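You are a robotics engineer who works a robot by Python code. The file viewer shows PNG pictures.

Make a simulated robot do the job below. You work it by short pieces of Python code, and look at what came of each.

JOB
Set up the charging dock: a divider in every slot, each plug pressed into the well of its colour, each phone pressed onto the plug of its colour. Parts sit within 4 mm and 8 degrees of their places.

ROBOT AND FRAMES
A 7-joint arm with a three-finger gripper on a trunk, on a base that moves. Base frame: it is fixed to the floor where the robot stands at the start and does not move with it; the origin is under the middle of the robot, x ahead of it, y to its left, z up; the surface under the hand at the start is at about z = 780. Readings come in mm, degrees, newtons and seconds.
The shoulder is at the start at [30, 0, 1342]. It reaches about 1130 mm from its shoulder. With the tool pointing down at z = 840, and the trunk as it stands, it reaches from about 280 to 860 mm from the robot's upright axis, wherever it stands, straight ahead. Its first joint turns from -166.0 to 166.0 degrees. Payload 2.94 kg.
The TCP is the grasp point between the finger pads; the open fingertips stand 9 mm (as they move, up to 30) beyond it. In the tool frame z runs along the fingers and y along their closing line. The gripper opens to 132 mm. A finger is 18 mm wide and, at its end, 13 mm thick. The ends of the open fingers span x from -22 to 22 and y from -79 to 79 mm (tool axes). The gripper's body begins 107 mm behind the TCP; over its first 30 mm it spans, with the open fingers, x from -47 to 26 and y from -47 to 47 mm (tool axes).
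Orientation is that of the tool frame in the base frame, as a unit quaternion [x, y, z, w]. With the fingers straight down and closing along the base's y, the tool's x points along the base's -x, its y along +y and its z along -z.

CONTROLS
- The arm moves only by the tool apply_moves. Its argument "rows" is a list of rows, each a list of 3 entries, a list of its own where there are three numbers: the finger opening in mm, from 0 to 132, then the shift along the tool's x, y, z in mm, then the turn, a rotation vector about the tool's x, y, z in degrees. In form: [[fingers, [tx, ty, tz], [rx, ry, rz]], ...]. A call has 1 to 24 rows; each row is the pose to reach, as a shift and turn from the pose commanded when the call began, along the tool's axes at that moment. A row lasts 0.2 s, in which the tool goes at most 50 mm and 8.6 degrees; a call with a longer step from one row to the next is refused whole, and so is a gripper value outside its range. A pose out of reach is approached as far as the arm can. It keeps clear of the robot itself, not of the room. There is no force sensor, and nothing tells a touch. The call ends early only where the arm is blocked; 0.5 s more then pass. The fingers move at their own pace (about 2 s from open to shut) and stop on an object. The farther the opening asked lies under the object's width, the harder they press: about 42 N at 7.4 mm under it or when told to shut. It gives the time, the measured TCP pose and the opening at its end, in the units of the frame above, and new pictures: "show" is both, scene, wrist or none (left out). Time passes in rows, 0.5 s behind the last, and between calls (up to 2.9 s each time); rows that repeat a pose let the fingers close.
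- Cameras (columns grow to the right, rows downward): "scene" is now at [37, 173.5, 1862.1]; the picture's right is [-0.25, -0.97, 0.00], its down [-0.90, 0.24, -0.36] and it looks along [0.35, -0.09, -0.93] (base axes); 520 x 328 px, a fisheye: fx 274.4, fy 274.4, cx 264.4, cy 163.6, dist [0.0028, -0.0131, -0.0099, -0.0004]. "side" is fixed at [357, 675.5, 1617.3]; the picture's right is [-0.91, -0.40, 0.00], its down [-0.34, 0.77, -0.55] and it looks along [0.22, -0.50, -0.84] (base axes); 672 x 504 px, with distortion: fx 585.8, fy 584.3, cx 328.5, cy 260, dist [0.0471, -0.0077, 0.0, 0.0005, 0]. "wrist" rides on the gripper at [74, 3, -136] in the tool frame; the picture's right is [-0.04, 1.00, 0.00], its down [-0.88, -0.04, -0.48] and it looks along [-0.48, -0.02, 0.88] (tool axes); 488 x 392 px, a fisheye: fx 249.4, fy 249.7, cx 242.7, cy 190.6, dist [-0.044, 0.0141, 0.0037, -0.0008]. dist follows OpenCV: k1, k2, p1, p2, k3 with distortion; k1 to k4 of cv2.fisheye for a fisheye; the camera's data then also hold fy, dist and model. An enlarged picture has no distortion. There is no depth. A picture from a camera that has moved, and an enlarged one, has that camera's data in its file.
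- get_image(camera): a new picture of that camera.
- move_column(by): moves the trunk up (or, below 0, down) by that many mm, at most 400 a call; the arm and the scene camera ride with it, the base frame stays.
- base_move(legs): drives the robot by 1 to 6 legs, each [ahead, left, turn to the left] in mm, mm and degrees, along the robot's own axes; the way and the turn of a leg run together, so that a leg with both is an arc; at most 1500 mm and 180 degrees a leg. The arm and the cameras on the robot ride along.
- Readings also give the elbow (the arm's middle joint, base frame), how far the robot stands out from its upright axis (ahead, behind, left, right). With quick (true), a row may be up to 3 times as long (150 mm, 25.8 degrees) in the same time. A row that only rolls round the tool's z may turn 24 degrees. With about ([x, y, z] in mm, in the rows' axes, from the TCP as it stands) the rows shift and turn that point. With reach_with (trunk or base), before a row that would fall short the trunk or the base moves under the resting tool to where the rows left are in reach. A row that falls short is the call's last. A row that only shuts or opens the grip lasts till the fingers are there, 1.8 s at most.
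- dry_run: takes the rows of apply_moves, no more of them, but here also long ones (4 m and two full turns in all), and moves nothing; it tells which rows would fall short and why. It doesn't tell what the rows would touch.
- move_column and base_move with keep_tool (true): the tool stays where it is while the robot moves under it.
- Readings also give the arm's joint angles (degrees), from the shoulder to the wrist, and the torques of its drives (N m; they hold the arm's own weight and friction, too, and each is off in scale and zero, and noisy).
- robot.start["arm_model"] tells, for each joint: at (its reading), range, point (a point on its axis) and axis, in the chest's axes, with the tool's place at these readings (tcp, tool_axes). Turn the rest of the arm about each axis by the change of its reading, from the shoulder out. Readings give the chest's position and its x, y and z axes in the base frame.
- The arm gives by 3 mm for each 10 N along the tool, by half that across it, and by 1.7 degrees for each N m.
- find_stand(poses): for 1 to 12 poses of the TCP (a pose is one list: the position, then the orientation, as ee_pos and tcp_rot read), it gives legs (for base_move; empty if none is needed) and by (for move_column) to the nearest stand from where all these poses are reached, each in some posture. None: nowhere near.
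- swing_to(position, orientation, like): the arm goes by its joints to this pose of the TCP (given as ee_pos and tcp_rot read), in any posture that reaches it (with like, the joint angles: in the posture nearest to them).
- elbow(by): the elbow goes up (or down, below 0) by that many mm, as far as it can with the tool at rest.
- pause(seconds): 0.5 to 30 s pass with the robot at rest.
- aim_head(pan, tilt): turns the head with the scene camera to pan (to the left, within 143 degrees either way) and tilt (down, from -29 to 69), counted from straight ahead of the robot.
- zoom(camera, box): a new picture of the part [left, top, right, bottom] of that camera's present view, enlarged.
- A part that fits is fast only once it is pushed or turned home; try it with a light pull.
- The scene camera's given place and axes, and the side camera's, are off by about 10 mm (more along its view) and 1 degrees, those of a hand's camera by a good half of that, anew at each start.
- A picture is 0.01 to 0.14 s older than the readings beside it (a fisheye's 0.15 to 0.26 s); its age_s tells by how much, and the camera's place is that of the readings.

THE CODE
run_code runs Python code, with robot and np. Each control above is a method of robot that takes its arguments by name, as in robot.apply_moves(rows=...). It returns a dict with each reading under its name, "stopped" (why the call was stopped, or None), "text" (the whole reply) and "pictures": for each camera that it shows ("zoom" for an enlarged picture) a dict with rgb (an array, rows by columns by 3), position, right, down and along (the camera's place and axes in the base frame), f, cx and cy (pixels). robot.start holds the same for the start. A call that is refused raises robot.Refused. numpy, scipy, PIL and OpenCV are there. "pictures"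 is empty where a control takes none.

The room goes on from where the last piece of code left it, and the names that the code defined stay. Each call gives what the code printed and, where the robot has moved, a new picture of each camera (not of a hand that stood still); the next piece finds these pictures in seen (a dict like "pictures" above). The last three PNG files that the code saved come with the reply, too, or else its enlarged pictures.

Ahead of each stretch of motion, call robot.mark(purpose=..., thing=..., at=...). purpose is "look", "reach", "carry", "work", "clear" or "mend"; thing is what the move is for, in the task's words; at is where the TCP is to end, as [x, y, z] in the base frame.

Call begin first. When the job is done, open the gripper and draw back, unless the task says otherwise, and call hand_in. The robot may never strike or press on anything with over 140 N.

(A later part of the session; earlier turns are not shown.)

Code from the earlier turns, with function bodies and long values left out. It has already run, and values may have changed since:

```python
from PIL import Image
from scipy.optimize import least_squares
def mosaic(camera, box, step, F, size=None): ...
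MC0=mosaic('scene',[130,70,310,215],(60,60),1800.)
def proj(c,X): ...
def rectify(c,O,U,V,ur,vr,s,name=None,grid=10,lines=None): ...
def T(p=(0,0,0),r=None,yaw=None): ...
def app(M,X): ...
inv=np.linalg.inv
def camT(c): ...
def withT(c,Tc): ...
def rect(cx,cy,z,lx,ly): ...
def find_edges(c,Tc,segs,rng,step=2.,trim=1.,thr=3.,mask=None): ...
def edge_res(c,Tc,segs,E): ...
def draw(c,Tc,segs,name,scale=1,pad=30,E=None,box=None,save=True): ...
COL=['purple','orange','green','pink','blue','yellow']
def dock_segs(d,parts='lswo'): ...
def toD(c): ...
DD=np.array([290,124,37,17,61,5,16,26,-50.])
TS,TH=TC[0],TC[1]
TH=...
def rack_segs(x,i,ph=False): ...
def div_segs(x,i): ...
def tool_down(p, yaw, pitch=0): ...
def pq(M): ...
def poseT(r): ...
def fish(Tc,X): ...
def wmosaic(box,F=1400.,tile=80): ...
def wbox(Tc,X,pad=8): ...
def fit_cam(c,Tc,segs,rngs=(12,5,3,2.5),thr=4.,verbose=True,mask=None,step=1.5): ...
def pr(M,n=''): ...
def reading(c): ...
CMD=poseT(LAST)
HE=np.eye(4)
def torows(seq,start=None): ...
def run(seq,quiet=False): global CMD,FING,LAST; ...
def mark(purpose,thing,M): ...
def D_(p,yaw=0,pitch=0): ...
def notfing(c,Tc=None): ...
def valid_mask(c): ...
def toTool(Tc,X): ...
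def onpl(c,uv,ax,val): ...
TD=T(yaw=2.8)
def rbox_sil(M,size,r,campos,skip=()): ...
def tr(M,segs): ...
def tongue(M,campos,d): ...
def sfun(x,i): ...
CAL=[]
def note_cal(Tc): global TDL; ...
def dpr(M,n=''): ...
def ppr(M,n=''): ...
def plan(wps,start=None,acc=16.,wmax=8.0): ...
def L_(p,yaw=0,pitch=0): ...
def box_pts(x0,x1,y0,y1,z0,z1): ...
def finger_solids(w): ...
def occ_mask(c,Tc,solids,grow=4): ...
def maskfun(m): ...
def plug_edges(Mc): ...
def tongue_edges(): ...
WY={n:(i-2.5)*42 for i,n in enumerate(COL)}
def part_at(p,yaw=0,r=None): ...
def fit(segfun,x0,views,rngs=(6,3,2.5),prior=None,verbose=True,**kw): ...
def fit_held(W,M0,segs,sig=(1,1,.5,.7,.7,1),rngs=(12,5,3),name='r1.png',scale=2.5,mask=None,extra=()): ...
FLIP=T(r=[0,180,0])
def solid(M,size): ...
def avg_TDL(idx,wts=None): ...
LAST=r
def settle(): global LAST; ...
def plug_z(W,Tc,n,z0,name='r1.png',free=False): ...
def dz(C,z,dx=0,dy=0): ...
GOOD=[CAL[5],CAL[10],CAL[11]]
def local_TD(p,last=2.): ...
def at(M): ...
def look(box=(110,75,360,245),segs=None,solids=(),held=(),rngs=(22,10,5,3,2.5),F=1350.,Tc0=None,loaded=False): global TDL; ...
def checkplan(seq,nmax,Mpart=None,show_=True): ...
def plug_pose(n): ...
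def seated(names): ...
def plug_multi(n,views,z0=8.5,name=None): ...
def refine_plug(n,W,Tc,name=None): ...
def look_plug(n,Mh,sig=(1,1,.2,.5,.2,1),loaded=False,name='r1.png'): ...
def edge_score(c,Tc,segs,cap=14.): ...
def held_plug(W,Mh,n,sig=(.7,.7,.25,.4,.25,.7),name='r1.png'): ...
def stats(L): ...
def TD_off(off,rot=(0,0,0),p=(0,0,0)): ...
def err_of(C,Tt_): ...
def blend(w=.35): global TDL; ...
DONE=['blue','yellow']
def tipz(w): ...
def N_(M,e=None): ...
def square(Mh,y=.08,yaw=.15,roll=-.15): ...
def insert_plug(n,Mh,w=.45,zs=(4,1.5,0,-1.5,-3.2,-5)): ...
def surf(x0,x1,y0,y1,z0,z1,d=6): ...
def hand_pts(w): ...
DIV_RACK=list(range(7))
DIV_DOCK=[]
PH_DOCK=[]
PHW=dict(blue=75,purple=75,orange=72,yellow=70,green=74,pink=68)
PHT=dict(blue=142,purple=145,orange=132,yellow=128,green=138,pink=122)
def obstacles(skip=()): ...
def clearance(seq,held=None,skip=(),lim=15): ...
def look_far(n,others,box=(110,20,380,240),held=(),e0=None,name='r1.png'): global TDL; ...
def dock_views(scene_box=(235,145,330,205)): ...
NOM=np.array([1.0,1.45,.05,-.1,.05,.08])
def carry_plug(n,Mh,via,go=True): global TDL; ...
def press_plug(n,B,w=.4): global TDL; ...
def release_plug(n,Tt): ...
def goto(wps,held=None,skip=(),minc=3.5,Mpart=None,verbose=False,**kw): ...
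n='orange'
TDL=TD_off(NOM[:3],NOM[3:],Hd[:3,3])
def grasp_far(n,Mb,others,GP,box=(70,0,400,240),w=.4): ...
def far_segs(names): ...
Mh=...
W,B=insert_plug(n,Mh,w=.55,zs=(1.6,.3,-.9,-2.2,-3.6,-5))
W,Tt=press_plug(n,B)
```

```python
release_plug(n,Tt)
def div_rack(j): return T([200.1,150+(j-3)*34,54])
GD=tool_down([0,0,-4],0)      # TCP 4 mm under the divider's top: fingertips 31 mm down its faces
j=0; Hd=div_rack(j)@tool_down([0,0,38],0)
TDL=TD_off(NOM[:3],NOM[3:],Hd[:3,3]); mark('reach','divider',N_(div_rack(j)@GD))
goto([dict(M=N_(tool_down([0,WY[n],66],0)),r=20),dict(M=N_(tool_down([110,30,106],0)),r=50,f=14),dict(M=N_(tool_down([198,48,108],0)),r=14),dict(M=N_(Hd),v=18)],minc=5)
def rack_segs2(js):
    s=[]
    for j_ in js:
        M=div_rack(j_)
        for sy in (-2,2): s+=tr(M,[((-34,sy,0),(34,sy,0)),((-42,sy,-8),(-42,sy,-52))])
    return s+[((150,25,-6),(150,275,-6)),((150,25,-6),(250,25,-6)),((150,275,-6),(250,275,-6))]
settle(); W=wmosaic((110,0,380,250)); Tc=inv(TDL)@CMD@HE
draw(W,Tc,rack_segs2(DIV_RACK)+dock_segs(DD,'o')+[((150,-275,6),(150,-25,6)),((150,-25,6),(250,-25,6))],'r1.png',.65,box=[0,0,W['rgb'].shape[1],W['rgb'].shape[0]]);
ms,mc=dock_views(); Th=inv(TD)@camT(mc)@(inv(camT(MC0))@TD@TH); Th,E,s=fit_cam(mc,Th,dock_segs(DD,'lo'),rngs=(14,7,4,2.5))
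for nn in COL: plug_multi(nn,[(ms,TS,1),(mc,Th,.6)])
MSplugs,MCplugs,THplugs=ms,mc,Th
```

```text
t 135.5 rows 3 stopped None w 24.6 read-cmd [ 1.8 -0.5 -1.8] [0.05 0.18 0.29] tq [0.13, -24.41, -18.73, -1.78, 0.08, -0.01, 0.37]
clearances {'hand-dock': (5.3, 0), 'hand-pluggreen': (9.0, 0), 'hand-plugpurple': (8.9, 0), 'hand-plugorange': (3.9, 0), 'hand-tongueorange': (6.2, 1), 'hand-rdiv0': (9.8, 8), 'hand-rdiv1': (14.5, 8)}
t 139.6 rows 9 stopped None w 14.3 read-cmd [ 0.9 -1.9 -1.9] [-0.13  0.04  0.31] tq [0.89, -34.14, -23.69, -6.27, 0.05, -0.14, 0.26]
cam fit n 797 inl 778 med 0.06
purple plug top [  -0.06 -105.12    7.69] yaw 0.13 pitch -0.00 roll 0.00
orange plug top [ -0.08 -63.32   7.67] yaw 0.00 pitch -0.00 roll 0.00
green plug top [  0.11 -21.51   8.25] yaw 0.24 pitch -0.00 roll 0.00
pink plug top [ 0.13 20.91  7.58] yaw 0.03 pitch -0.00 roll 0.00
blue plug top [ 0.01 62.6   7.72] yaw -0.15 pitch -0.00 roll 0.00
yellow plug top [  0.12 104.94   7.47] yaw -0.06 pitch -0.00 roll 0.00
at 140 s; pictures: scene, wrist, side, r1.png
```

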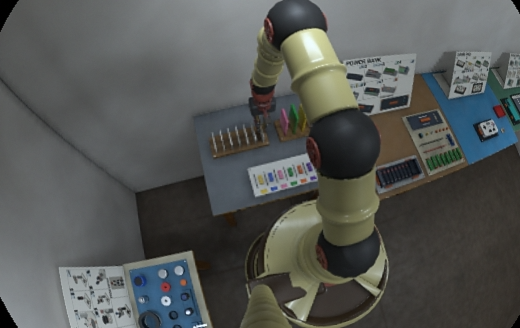

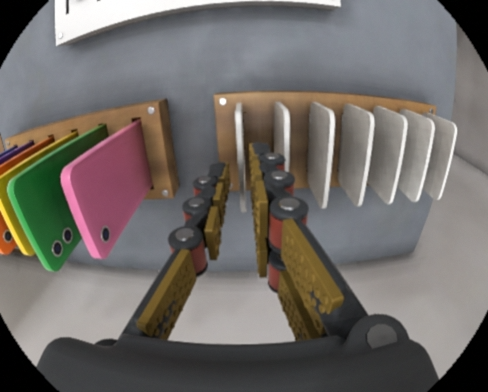

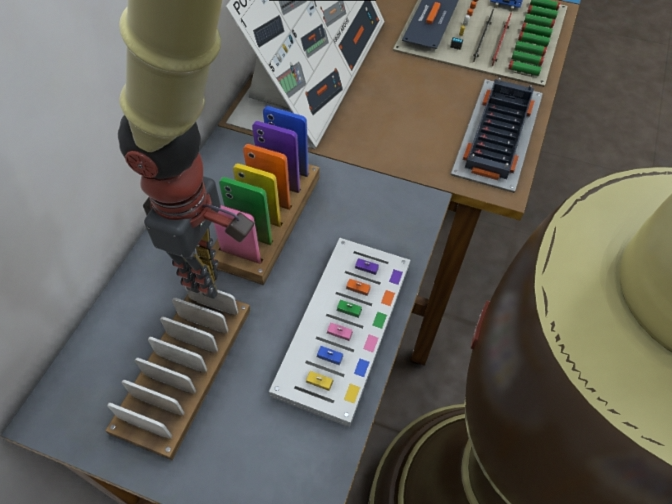

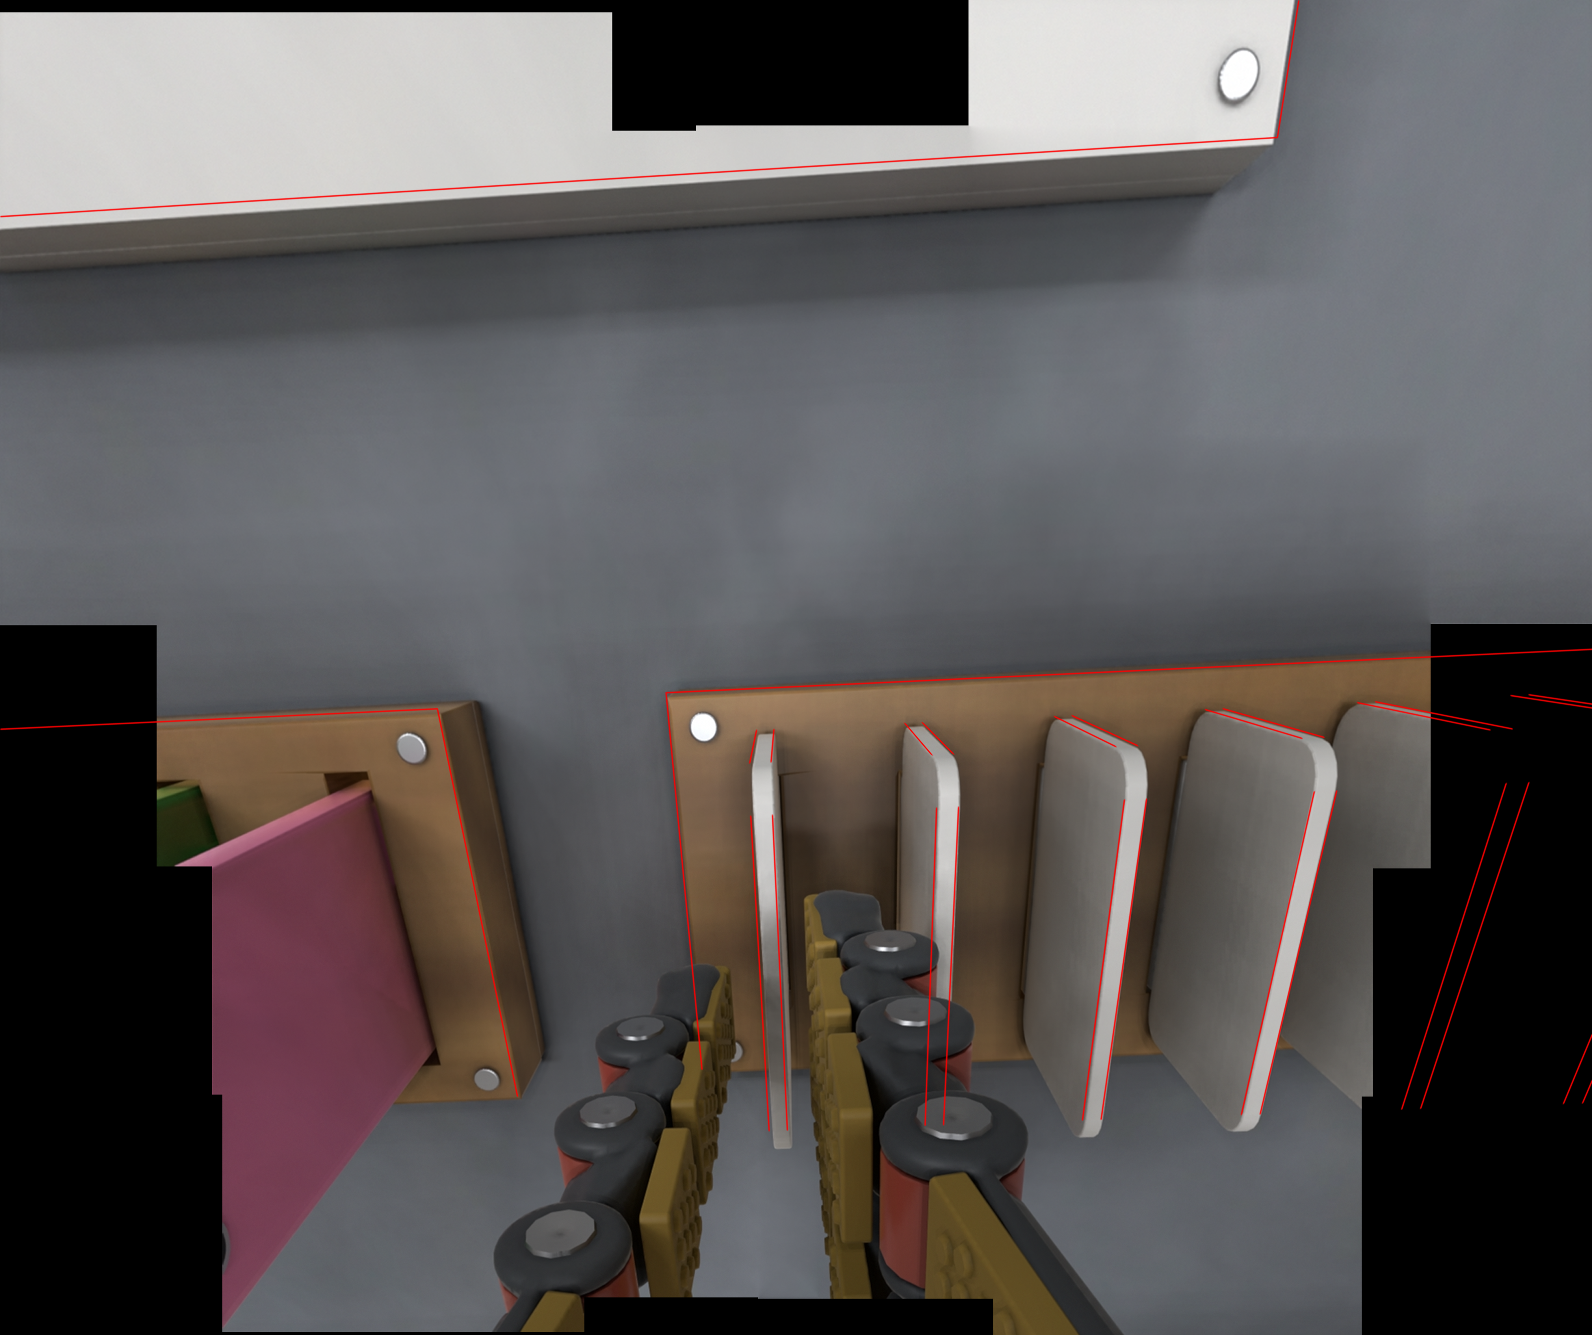

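```python
def look_gen(segs,box,held=(),solids=(),sig=(4,4,3,.25,.25,.4),rngs=(18,9,5,3,3),name=None,W=None,loaded=False):
    global TDL
    if W is None: settle(); W=wmosaic(box)
    Tp=inv(TDL)@CMD; m=occ_mask(W,HE,finger_solids(LAST['width'])+list(held))|occ_mask(W,Tp@HE,solids,8); vm=valid_mask(W); mk=lambda U:maskfun(m)(U)&vm(U)
    x=np.zeros(6); Mx=lambda y:T(Tp[:3,3])@T(y[:3],y[3:])@T(-Tp[:3,3])@Tp
    for rng in rngs:
        E=find_edges(W,Mx(x)@HE,segs,rng,step=1.5,trim=.5,thr=3,mask=mk); cs=max(.5,rng/6)
        def f(y):
            r=edge_res(W,Mx(y)@HE,segs,E); return np.r_[np.sign(r)*cs*np.sqrt(np.log1p((r/cs)**2)),2*y/np.array(sig)]
        x=least_squares(f,x).x
    r=edge_res(W,Mx(x)@HE,segs,E); print('n',len(r),'inl',(abs(r)<.8).sum(),'off plan',x)
    Tt=Mx(x); Tc=Tt@HE; dpr(Tt,'tool'); CAL.append((CMD.copy(),Tt.copy())); print('err',err_of(*CAL[-1]))
    if not loaded: GOOD.append(CAL[-1]); TDL=CMD@inv(Tt)
    W['Tc']=Tc
    if name: draw(W,Tc,segs,name,.6,E=E,box=[0,0,W['rgb'].shape[1],W['rgb'].shape[0]])
    return W,Tc,Tt
def rack_segs3(js):
    s=[]
    for j_ in js:
        for sy in (-2,2): s+=tr(div_rack(j_),[((-34,sy,0),(34,sy,0))])
    return s+dock_segs(DD,'o')[1:2]
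W,Tc,Tt=look_gen(rack_segs3(DIV_RACK),None,W=W,name=None)
blend(.4); G=TDL@div_rack(j)@GD
seq=plan([dict(M=G,v=20)],acc=12); clearance(seq)
run(seq+[(0.5,G)]); settle(); print(LAST['width'])
W=wmosaic((190,60,300,270),F=1500.); Image.fromarray(W['rgb']).save('r1.png')
```

```text
n 449 inl 393 off plan [-0.53 -0.61  1.    0.03  0.18 -0.23]
tool [199.57  47.39  93.  ] yaw -0.23 pitch -0.18 roll 0.03
err [ 0.48  0.84  1.06 -0.07  0.23 -0.15]
error now [ 0.48  0.84  1.06 -0.07  0.23 -0.15] used [ 0.79  1.21  0.45 -0.09  0.12 -0.01]
clearances {'hand-rdiv0': (4.3, 2), 'hand-rdiv1': (3.8, 3)}
t 142.4 rows 5 stopped None w 3.9 read-cmd [ 1.6 -2.8  0.4] [-0.15  0.23  0.18] tq [1.43, -35.4, -23.4, -5.54, 0.04, -0.03, 0.29]
3.9
at 143 s; pictures: scene, wrist, side, r1.png
```

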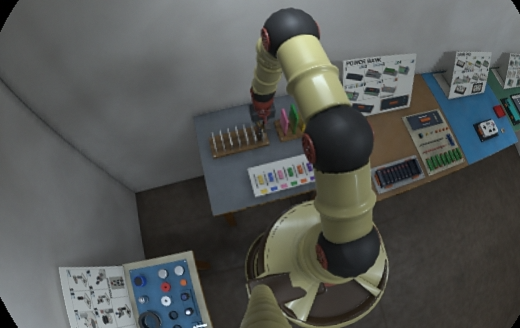

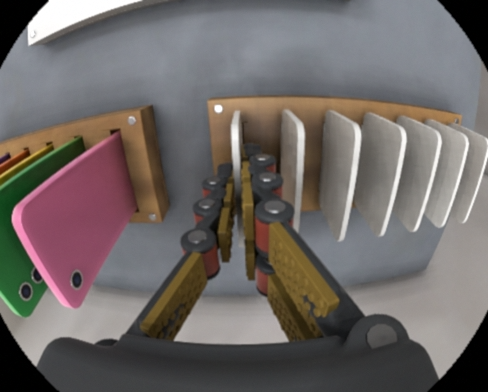

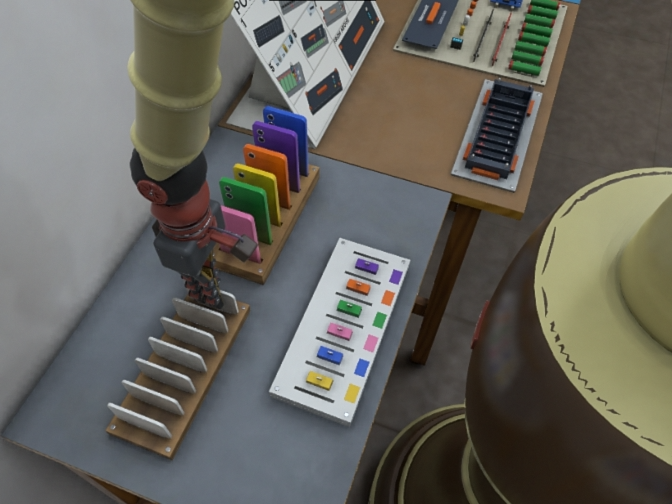

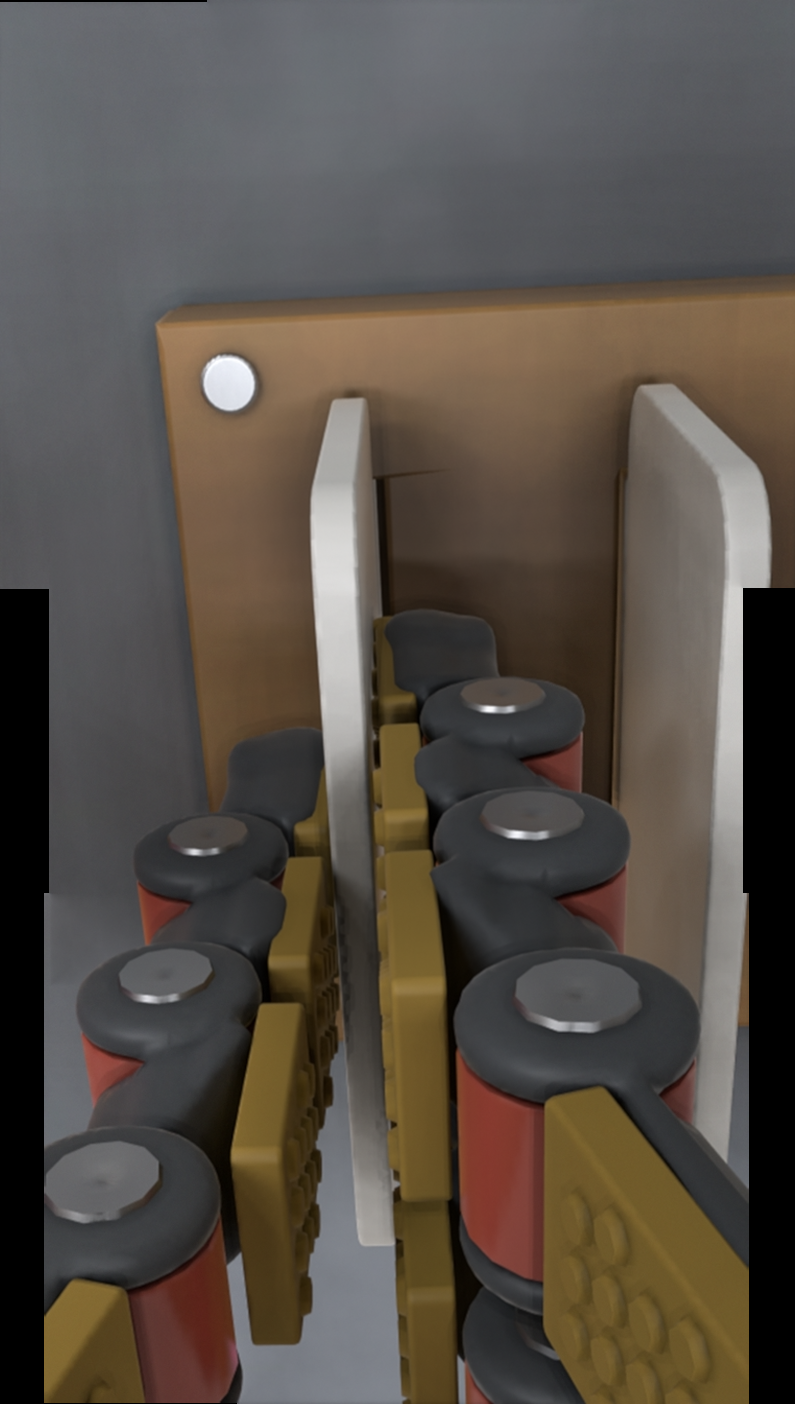

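```python
Wd_pick=W
SY=lambda k_:(k_-3)*42
def div_pts(Mh,tab=14): return app(Mh,np.vstack([surf(-42,42,-2,2,-60,0,4),surf(-30,30,-2,2,-60-tab,-60,4)]))
def carry_div(j,k_,Mh,via,zb=22):
    global TDL
    DIV_RACK.remove(j); Gd=inv(TD_off(NOM[:3],NOM[3:]))@CMD
    Hd=T([0,SY(k_),60+zb])@inv(Mh); TDL=TD_off(NOM[:3],NOM[3:],Hd[:3,3])
    mark('carry','divider',N_(T([0,SY(k_),60])@inv(Mh)))
    goto([dict(M=N_(T([0,0,22])@Gd),v=14),dict(M=N_(T([0,0,54])@Gd),r=22)]+via+[dict(M=N_(T([0,0,24])@Hd),r=14),dict(M=N_(Hd),v=14)],held=div_pts(Mh),skip=('drack',),minc=4.5,Mpart=Mh,verbose=False)
Mh=inv(GD)
k_=0
carry_div(j,k_,Mh,[dict(M=N_(tool_down([85,10,106],0)),r=50)])
def div_solid(Mh): return [solid(Mh,(86,6,75))]
W,Tc,Tt=look(held=div_solid(Mh),solids=seated(DONE)); print(err_of(*CAL[-1]))
Md=Tt@Mh
c0=proj(withT(dict(f=585.8,cx=328.5,cy=260),TS),Md[:3,3]-[0,0,40])[0]
ms=mosaic('side',[int(c0[0]-56),int(c0[1]-42),int(c0[0]-56)+112,int(c0[1]-42)+84],(112,84),3500.)
rectify(withT(ms,TS),app(Md,[0,2,0]),Md[:3,0],Md[:3,2],(55,-55),(10,-95),9,'r1.png',grid=5,lines=[[(-42,0),(42,0),(42,-60),(-42,-60),(-42,0)],[(-30,-60),(-30,-72),(30,-72),(30,-60)]]);
draw(W,HE,tr(Mh,[((-42,s_,-6),(-42,s_,-54)) for s_ in (-2,2)]+[((-36,s_,0),(36,s_,0)) for s_ in (-2,2)])+tr(inv(Tt),rect(0,SY(k_),0,61,5)),'r2.png',1.4,pad=100);
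```

```text
clearances {'hand-rdiv1': (8.7, 0), 'held-table': (5.2, 0), 'held-plugpurple': (10.9, 11), 'held-dock': (8.2, 11)}
t 146.5 rows 12 stopped None w 3.9 read-cmd [-0.8 -0.8 -0.2] [0.09 0.28 0.31] tq [0.37, -26.11, -19.26, -1.89, 0.06, 0.04, 0.23]
cam fit n 489 inl 488 med 0.14
tool [   1.45 -127.05   77.37] yaw -0.25 pitch -0.23 roll 0.24
  off plan (dock axes) [ 1.45 -1.05 -0.63] rot(tool) [-0.24  0.23  0.25]
[ 2.45  0.4  -0.57  0.14  0.28 -0.17]
at 147 s; pictures: scene, wrist, side, r1.png, r2.png
```

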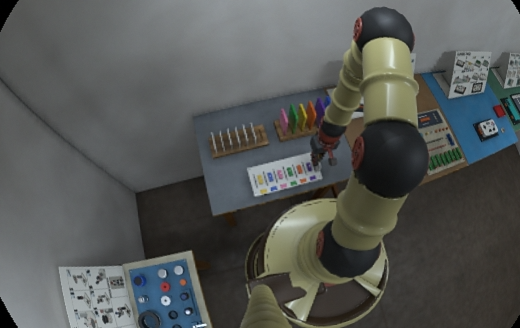

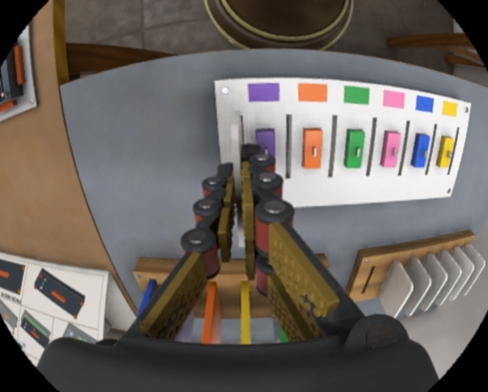

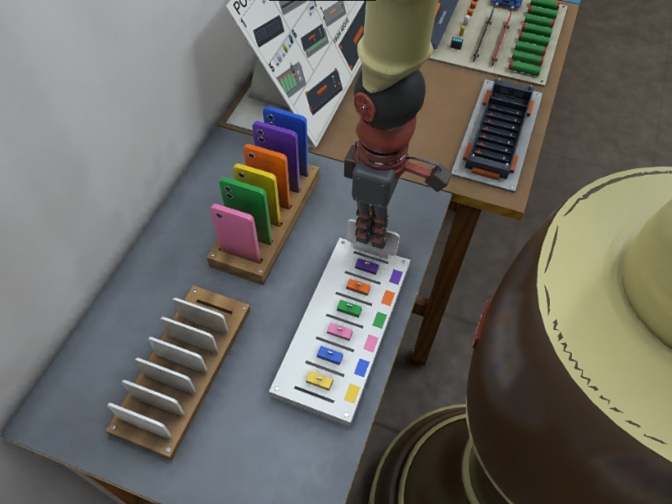

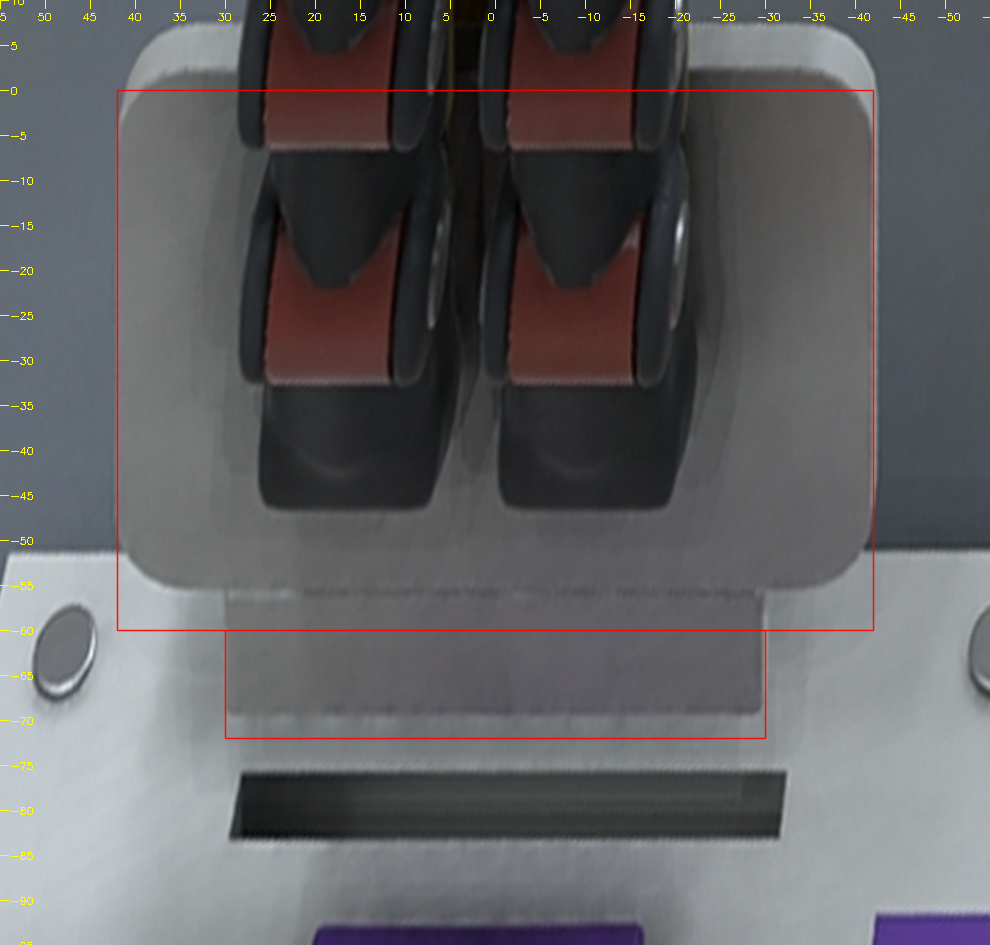

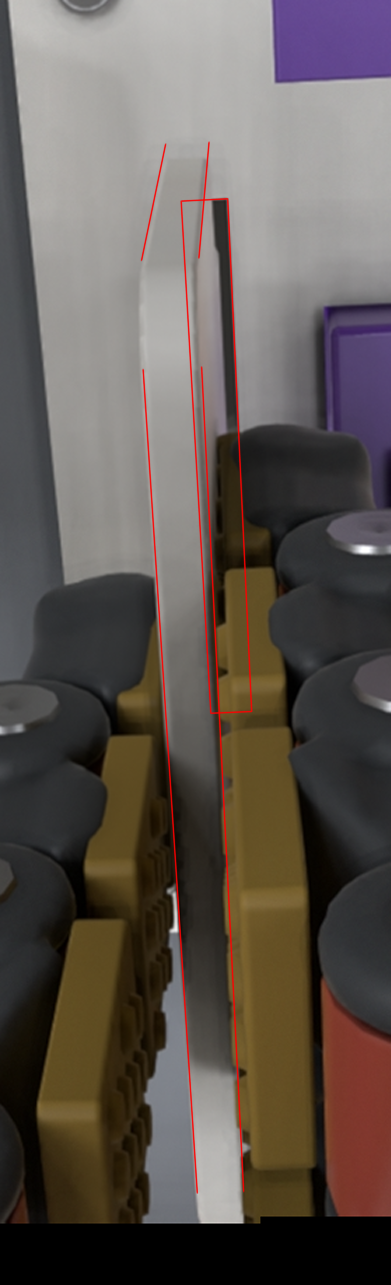

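```python
def side_box(X):
    c0=proj(withT(dict(f=585.8,cx=328.5,cy=260),TS),X)[0]; return [int(c0[0]-56),int(c0[1]-42),int(c0[0]-56)+112,int(c0[1]-42)+84]
def hand_solids(w): return finger_solids(w)+[box_pts(-27,27,-48,48,-180,-105),box_pts(-48,-26,-18,18,-170,-106),box_pts(30,99,-14,25,-183,-127),box_pts(-44,44,-44,44,-320,-180)]
DIVH=72.
div_side=[((-34,2,0),(34,2,0)),((-34,-2,0),(34,-2,0)),((42,2,-9),(42,2,-49)),((-42,-2,-9),(-42,-2,-45)),((-28,1.9,-DIVH),(28,1.9,-DIVH)),((30,1.9,-60),(30,1.9,-DIVH+1)),((-30,-1.9,-64),(-30,-1.9,-DIVH+1))]
div_wrist=[((-34,-2,0),(34,-2,0)),((-34,2,0),(34,2,0)),((-42,-2,-9),(-42,-2,-49)),((-42,2,-9),(-42,2,-49))]
def multi_fit(M0,views,sig,rngs=(16,8,4,3),step=1.):
    """views: (picture, camera pose in the tool frame, segs in the part frame, mask, range factor)"""
    x=np.zeros(6); sig=np.array(sig,float); Mx=lambda y:M0@T(y[:3],y[3:])
    for rng in rngs:
        Es=[find_edges(c,t,tr(Mx(x),s),max(2.5,rng*kk),step=step,trim=.3,thr=2.,mask=m) for c,t,s,m,kk in views]; cs=max(.5,rng/6)
        g=lambda y:[edge_res(c,t,tr(Mx(y),s),E) if len(E[0]) else np.zeros(0) for (c,t,s,m,kk),E in zip(views,Es)]
        def f(y):
            r=np.concatenate(g(y)); return np.r_[np.sign(r)*cs*np.sqrt(np.log1p((r/cs)**2)),2*y/sig]
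        x=least_squares(f,x).x
    print('dx',x,'inliers',[(int((abs(r)<1).sum()),len(r)) for r in g(x)])
    return Mx(x),Es
def held_div(W,Mh,k_,name='r1.png'):
    Tt=W['Tc']@inv(HE); ms=mosaic('side',side_box(app(Tt@Mh,[0,0,-36])),(112,84),3500.); Ts=inv(Tt)@TS
    m1=maskfun(occ_mask(ms,Ts,[S for i,S in enumerate(hand_solids(4)) if i not in (6,7,8)],3)); m2=maskfun(occ_mask(W,HE,finger_solids(4.5)[:6],0))
    Mh,Es=multi_fit(Mh,[(ms,Ts,div_side,m1,.6),(W,HE,div_wrist,m2,.4)],sig=(2,.12,2,.6,.6,.25))
    ppr(FLIP@Mh,'divider in hand'); ppr(Tt@Mh@T([0,0,-DIVH]),'tab end in dock')
    if name:
        a=draw(ms,Ts,tr(Mh,div_side),'',2.4,E=Es[0],pad=40,save=False); b=draw(W,HE,tr(Mh,div_wrist)+tr(inv(Tt),rect(0,SY(k_),0,61,5)),'',1,E=Es[1],pad=60,save=False)
        H_=max(a.shape[0],b.shape[0]); pad=lambda im:np.pad(im,((0,H_-im.shape[0]),(0,0),(0,0))); Image.fromarray(np.hstack([pad(a),pad(b)])).save(name)
    return Mh
Mh=held_div(W,square(inv(GD)@T([0,0,2]),y=0,yaw=.15,roll=0),k_)
```

```text
dx [ 0.19  0.02  0.4  -0.01 -0.04 -0.06] inliers [(146, 164), (120, 132)]
divider in hand [0.19 0.02 6.4 ] yaw 0.09 pitch 0.04 roll -0.01
tab end in dock [   1.42 -126.77   11.77] yaw -0.16 pitch -0.19 roll 0.23
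at 147 s; pictures: r1.png
```

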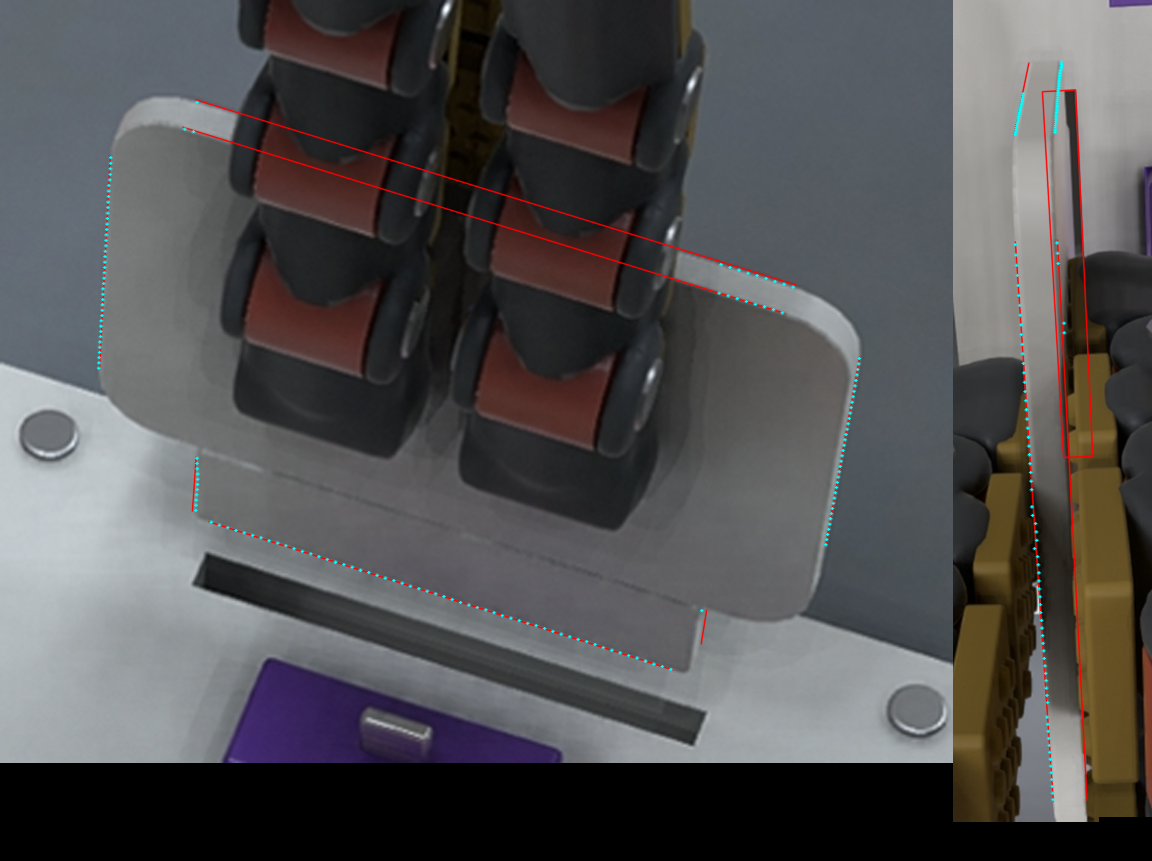

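```python
def div_at(k_,z,dx=0,dy=0): return TDL@T([dx,SY(k_)+dy,DIVH+z])@inv(Mh)
def dock_solids(): return seated(DONE)+[solid(T([0,SY(q),60]),(85,5,60)) for q in DIV_DOCK]+[solid(T([0,WY[p],PHT[p]+27]),(PHW[p]+1,10,PHT[p]+20)) for p in PH_DOCK]
blend(.4)
run([(.5,div_at(k_,z)) for z in (7.5,3.5,1.2,-.3,-1.8,-4)])
W,Tc,Tt=look(held=div_solid(Mh),solids=dock_solids(),loaded=True); print(err_of(*CAL[-1]))
M2=held_div(W,Mh,k_)
```

```text
error now [ 2.45  0.4  -0.57  0.14  0.28 -0.17] used [ 1.58  1.03 -0.2  -0.    0.14 -0.02]
t 148.6 rows 6 stopped None w 3.9 read-cmd [-0.8 -1.6 -0. ] [ 0.13 -0.01  0.21] tq [0.2, -26.54, -19.96, -2.45, -0.12, -0.3, 0.36]
cam fit n 441 inl 439 med 0.13
tool [   0.15 -125.92   61.29] yaw -0.19 pitch -0.08 roll 0.15
  off plan (dock axes) [ 0.35  0.1  -0.32] rot(tool) [-0.14  0.04  0.11]
[ 1.89  1.12 -0.51  0.14  0.18 -0.13]
dx [-0.03  0.08  0.19 -0.16 -0.07 -0.01] inliers [(130, 156), (134, 154)]
divider in hand [0.15 0.1  6.58] yaw 0.07 pitch 0.10 roll -0.18
tab end in dock [   0.35 -125.87   -4.13] yaw -0.12 pitch 0.03 roll -0.02
at 149 s; pictures: scene, wrist, side, r1.png
```

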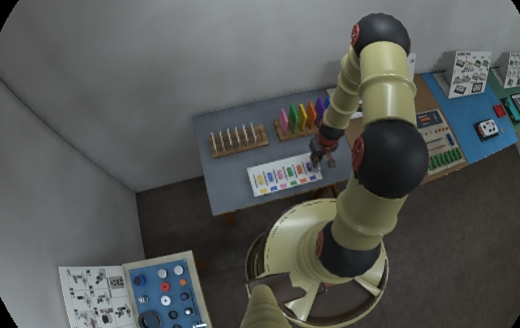

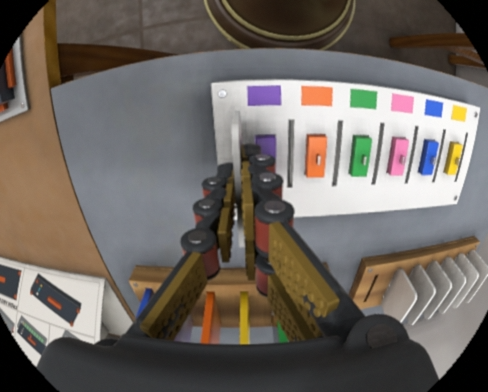

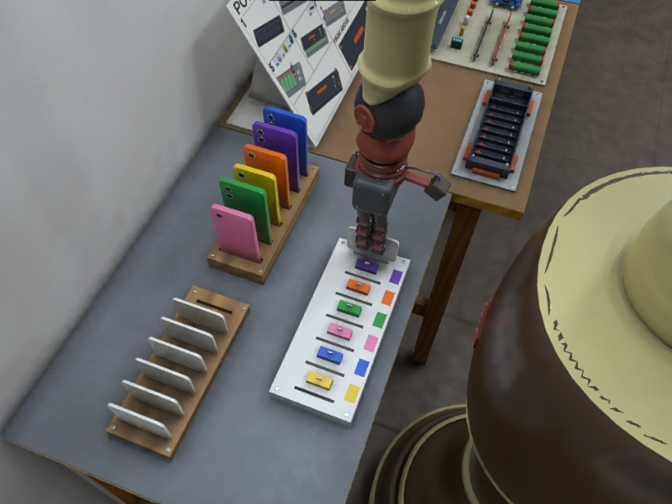

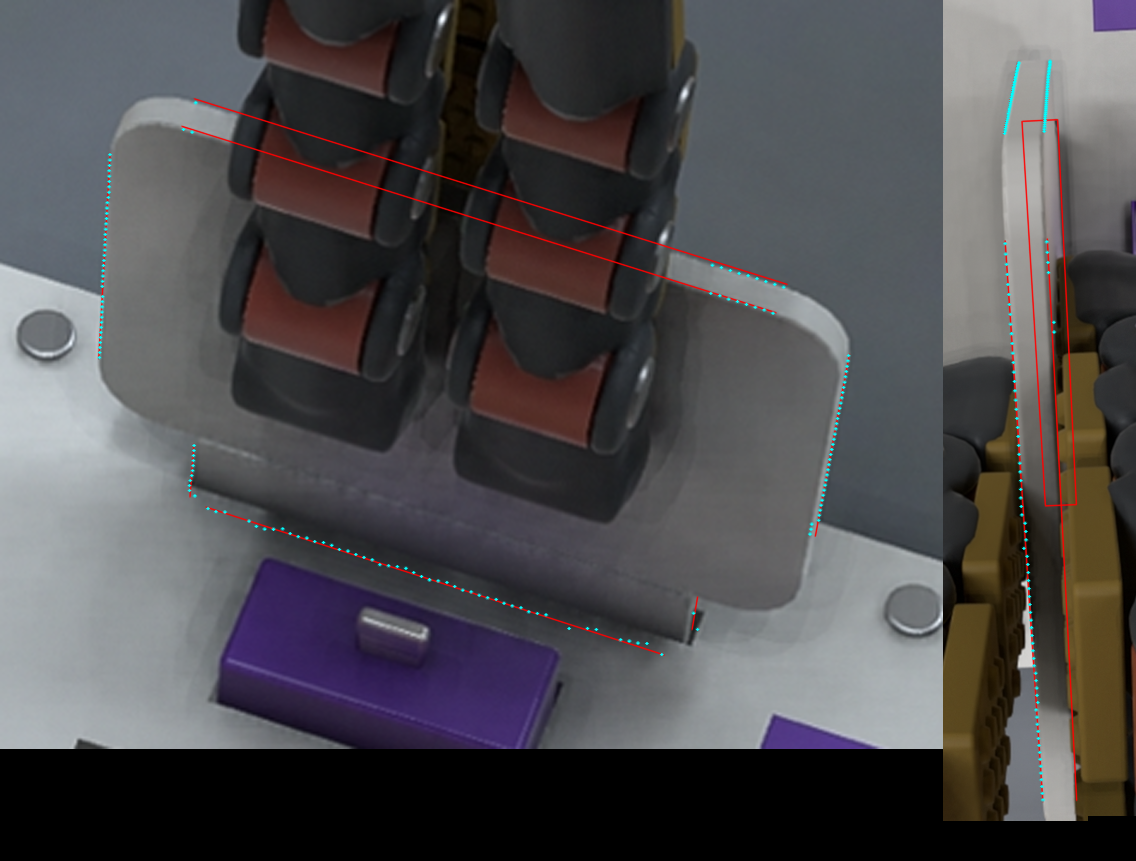

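```python
mark('work','divider',div_at(k_,-14))
run([(.5,div_at(k_,z)) for z in (-7.5,-11.5,-15,-17.5)])
W,Tc,Tt=look(held=div_solid(Mh),solids=dock_solids(),loaded=True,Tc0=T([0,SY(k_),DIVH-13])@inv(Mh)@HE); print(err_of(*CAL[-1]),LAST['joint torques'])
div_side_in=div_side[:4]
def check_div(W,Mh,k_,name='r1.png'):
    Tt=W['Tc']@inv(HE); ms=mosaic('side',side_box(app(Tt@Mh,[0,0,-36])),(112,84),3500.); Ts=inv(Tt)@TS
    m1=maskfun(occ_mask(ms,Ts,[S for i,S in enumerate(hand_solids(4)) if i not in (6,7,8)],3)); m2=maskfun(occ_mask(W,HE,finger_solids(4.5)[:6],0))
    M,Es=multi_fit(Mh,[(ms,Ts,div_side_in,m1,.6),(W,HE,div_wrist,m2,.4)],sig=(1,.12,2,.6,.6,.25),rngs=(10,5,3))
    ppr(FLIP@M,'divider in hand'); ppr(Tt@M@T([0,0,-DIVH]),'tab end in dock')
    if name: draw(ms,Ts,tr(M,div_side_in),name,2.2,E=Es[0],pad=60)
    return M
M2=check_div(W,Mh,k_)
```

```text
t 150.2 rows 4 stopped None w 3.9 read-cmd [ 0.4 -0.4 -5.1] [ 0.02 -0.01  0.21] tq [0.36, -20.57, -14.74, -0.5, -0.14, -0.05, 0.39]
cam fit n 425 inl 418 med 0.13
tool [   0.12 -126.26   51.95] yaw -0.20 pitch -0.07 roll 0.17
  off plan (dock axes) [ 0.31 -0.24  3.85] rot(tool) [-0.15  0.04  0.12]
[ 1.82  0.78  3.65  0.15  0.18 -0.13] [0.41, -20.59, -14.76, -0.9, -0.14, -0.31, 0.36]
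dx [-0.01  0.06 -0.44  0.14  0.13  0.  ] inliers [(83, 83), (128, 143)]
divider in hand [0.17 0.08 5.96] yaw 0.09 pitch -0.09 roll 0.13
tab end in dock [   0.1  -125.83  -14.09] yaw -0.11 pitch -0.16 roll 0.30
at 151 s; pictures: scene, wrist, side, r1.png
```

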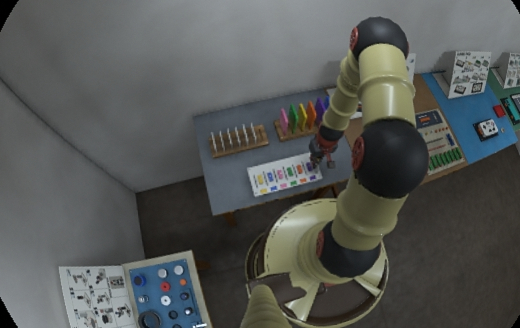

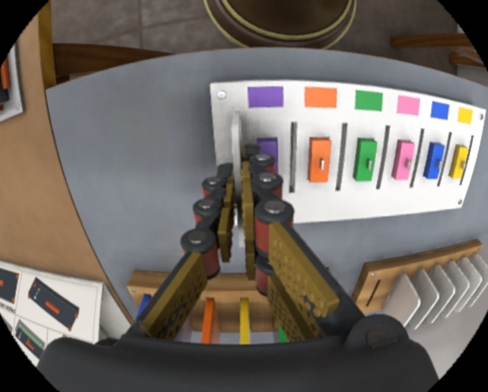

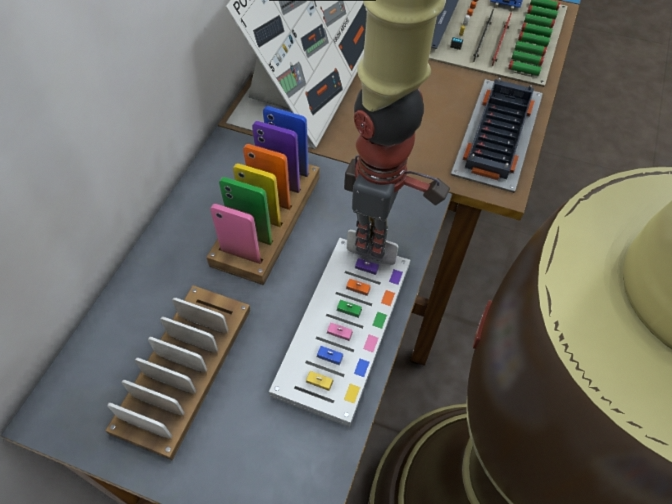

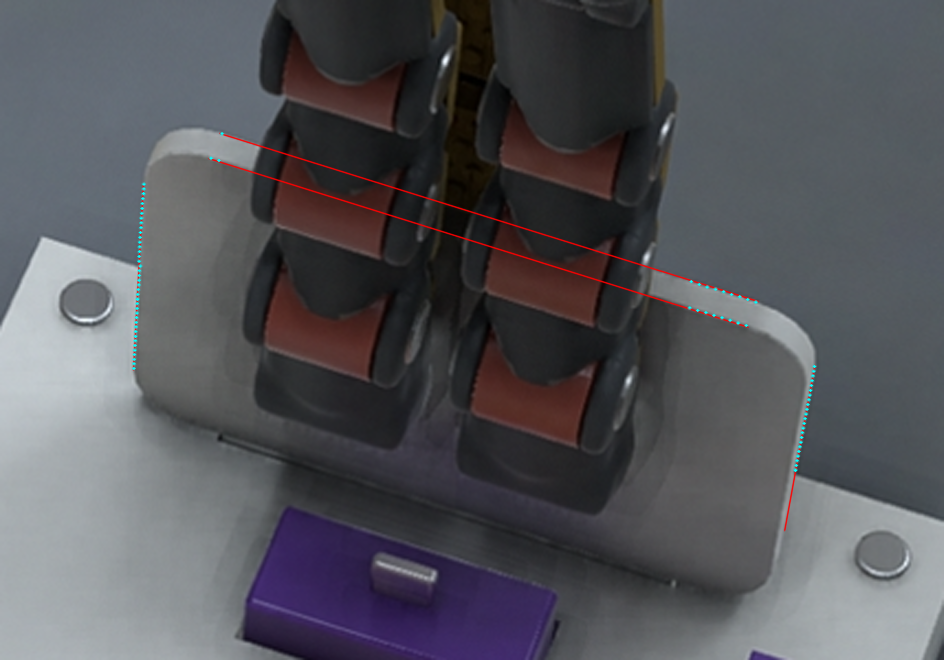

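```python
def leave_div(k_):
    mark('clear','divider',L_([0,SY(k_),100])); A=div_at(k_,-14.2)
    run([(.5,A),(14,A)]); DIV_DOCK.append(k_)
def fetch_div(j,frm):
    global TDL
    Gd=div_rack(j)@T([0,-.2,0])@GD; y=Gd[1,3]; TDL=TD_off(NOM[:3],NOM[3:],Gd[:3,3]); mark('reach','divider',N_(Gd))
    via=[dict(M=N_(tool_down([95,max(15,(frm+y)/2),110],0)),r=55)] if frm<-30 else []
    seq=plan([dict(M=N_(tool_down([0,frm,112],0)),r=16)]+via+[dict(M=N_(tool_down([200,y,112],0)),r=18),dict(M=N_(Gd),v=18)])
    b=clearance(seq); assert len(seq)<22 and all(v[0]>3.4 for v in b.values())
    run(seq+[(.5,seq[-1][1])]); assert 3<LAST['width']<5.5
def bring_div(j,k_):
    global Mh,W
    Mh=square(inv(GD)@T([0,0,1.8]),y=.03,yaw=.1,roll=0)
    via=[dict(M=N_(tool_down([85,max(12,(SY(k_)+150+(j-3)*34)/2),104],0)),r=55)] if SY(k_)<-30 else []
    carry_div(j,k_,Mh,via,zb=19)
    W,Tc,Tt=look(held=div_solid(Mh),solids=dock_solids()); print(err_of(*CAL[-1]))
    Mh=held_div(W,Mh,k_)
leave_div(0); j=k_=1
fetch_div(j,SY(0)); bring_div(j,k_)
```

```text
t 151.6 rows 2 stopped None w 13.8 read-cmd [-1.   0.2 -0.5] [-0.1   0.1   0.21] tq [0.67, -26.52, -18.9, -1.98, 0.07, 0.01, 0.23]
clearances {'hand-div0': (2.6, 2), 'hand-tonguepurple': (10.6, 0), 'hand-rdiv1': (4.8, 12), 'hand-rdiv2': (4.3, 12)}
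Traceback (most recent call last):
  File "code84", line 20, in <module>
    fetch_div(j,SY(0)); bring_div(j,k_)
    ~~~~~~~~~^^^^^^^^^
  File "code84", line 10, in fetch_div
    b=clearance(seq); assert len(seq)<22 and all(v[0]>3.4 for v in b.values())
                             ^^^^^^^^^^^^^^^^^^^^^^^^^^^^^^^^^^^^^^^^^^^^^^^^^
AssertionError
at 152 s; pictures: scene, wrist, side
```

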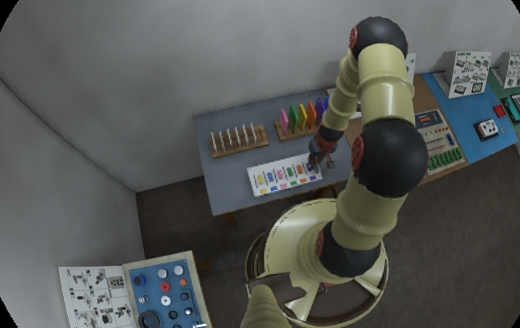

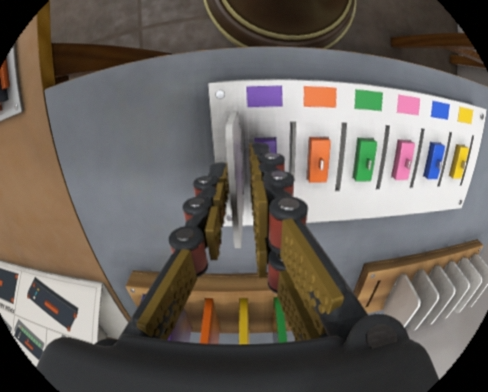

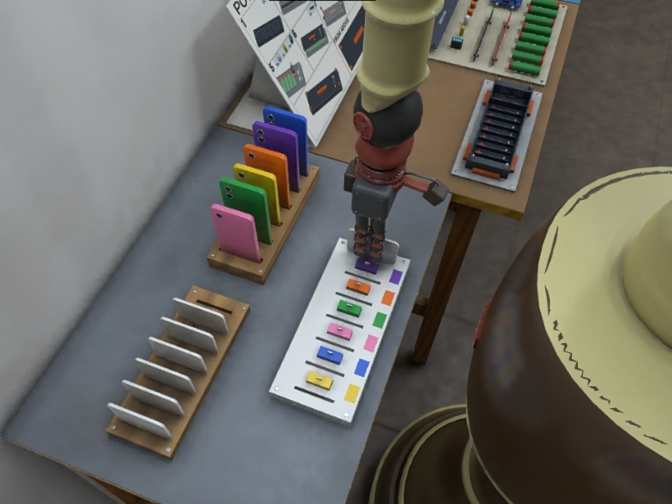

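```python
W,Tc,Tt=look(held=div_solid(Mh),solids=dock_solids())
def free_div(k_,views,name=None,r0=0):
    M0=T([0,SY(k_),-7]); Mx=lambda x:M0@T([x[0],x[1],x[2]],[x[3],0,0])@T([0,0,65])
    best=None
    for r in (-4,-2,0,2,4):
        x,Es=fit(lambda x,i:tr(Mx(x),views[i][3]),[0,0,0,r],[v[:3] for v in views],rngs=(10,5,3),prior=lambda y:2*y/np.array([.4,.2,.7,50]),verbose=False,step=1,trim=.3,thr=2.5)
        res=np.concatenate([edge_res(v[0],v[1],tr(Mx(x),v[3]),E) for v,E in zip(views,Es) if len(E[0])]); sc_=(abs(res)<.8).sum()
        if best is None or sc_>best[0]: best=(sc_,x,Es)
    sc_,x,Es=best; print('divider',k_,'inl',sc_,'x,y,z,roll',x,'top',Mx(x)[:3,3].round(1))
    if name: draw(views[0][0],views[0][1],tr(Mx(x),views[0][3]),name,1.2,E=Es[0],pad=120)
    return Mx(x)
M=free_div(0,[(W,Tc,1,div_wrist)],name='r1.png')
```

```text
cam fit n 392 inl 382 med 0.15
tool [   0.67 -125.29   50.77] yaw -0.19 pitch -0.10 roll 0.10
  off plan (dock axes) [ 1.09  0.59 -1.42] rot(tool) [-0.18  0.15  0.21]
divider 0 inl 123 x,y,z,roll [0.57 0.02 0.16 2.57] top [   0.6 -128.9   58.1]
at 152 s; pictures: scene, wrist, side, r1.png
```

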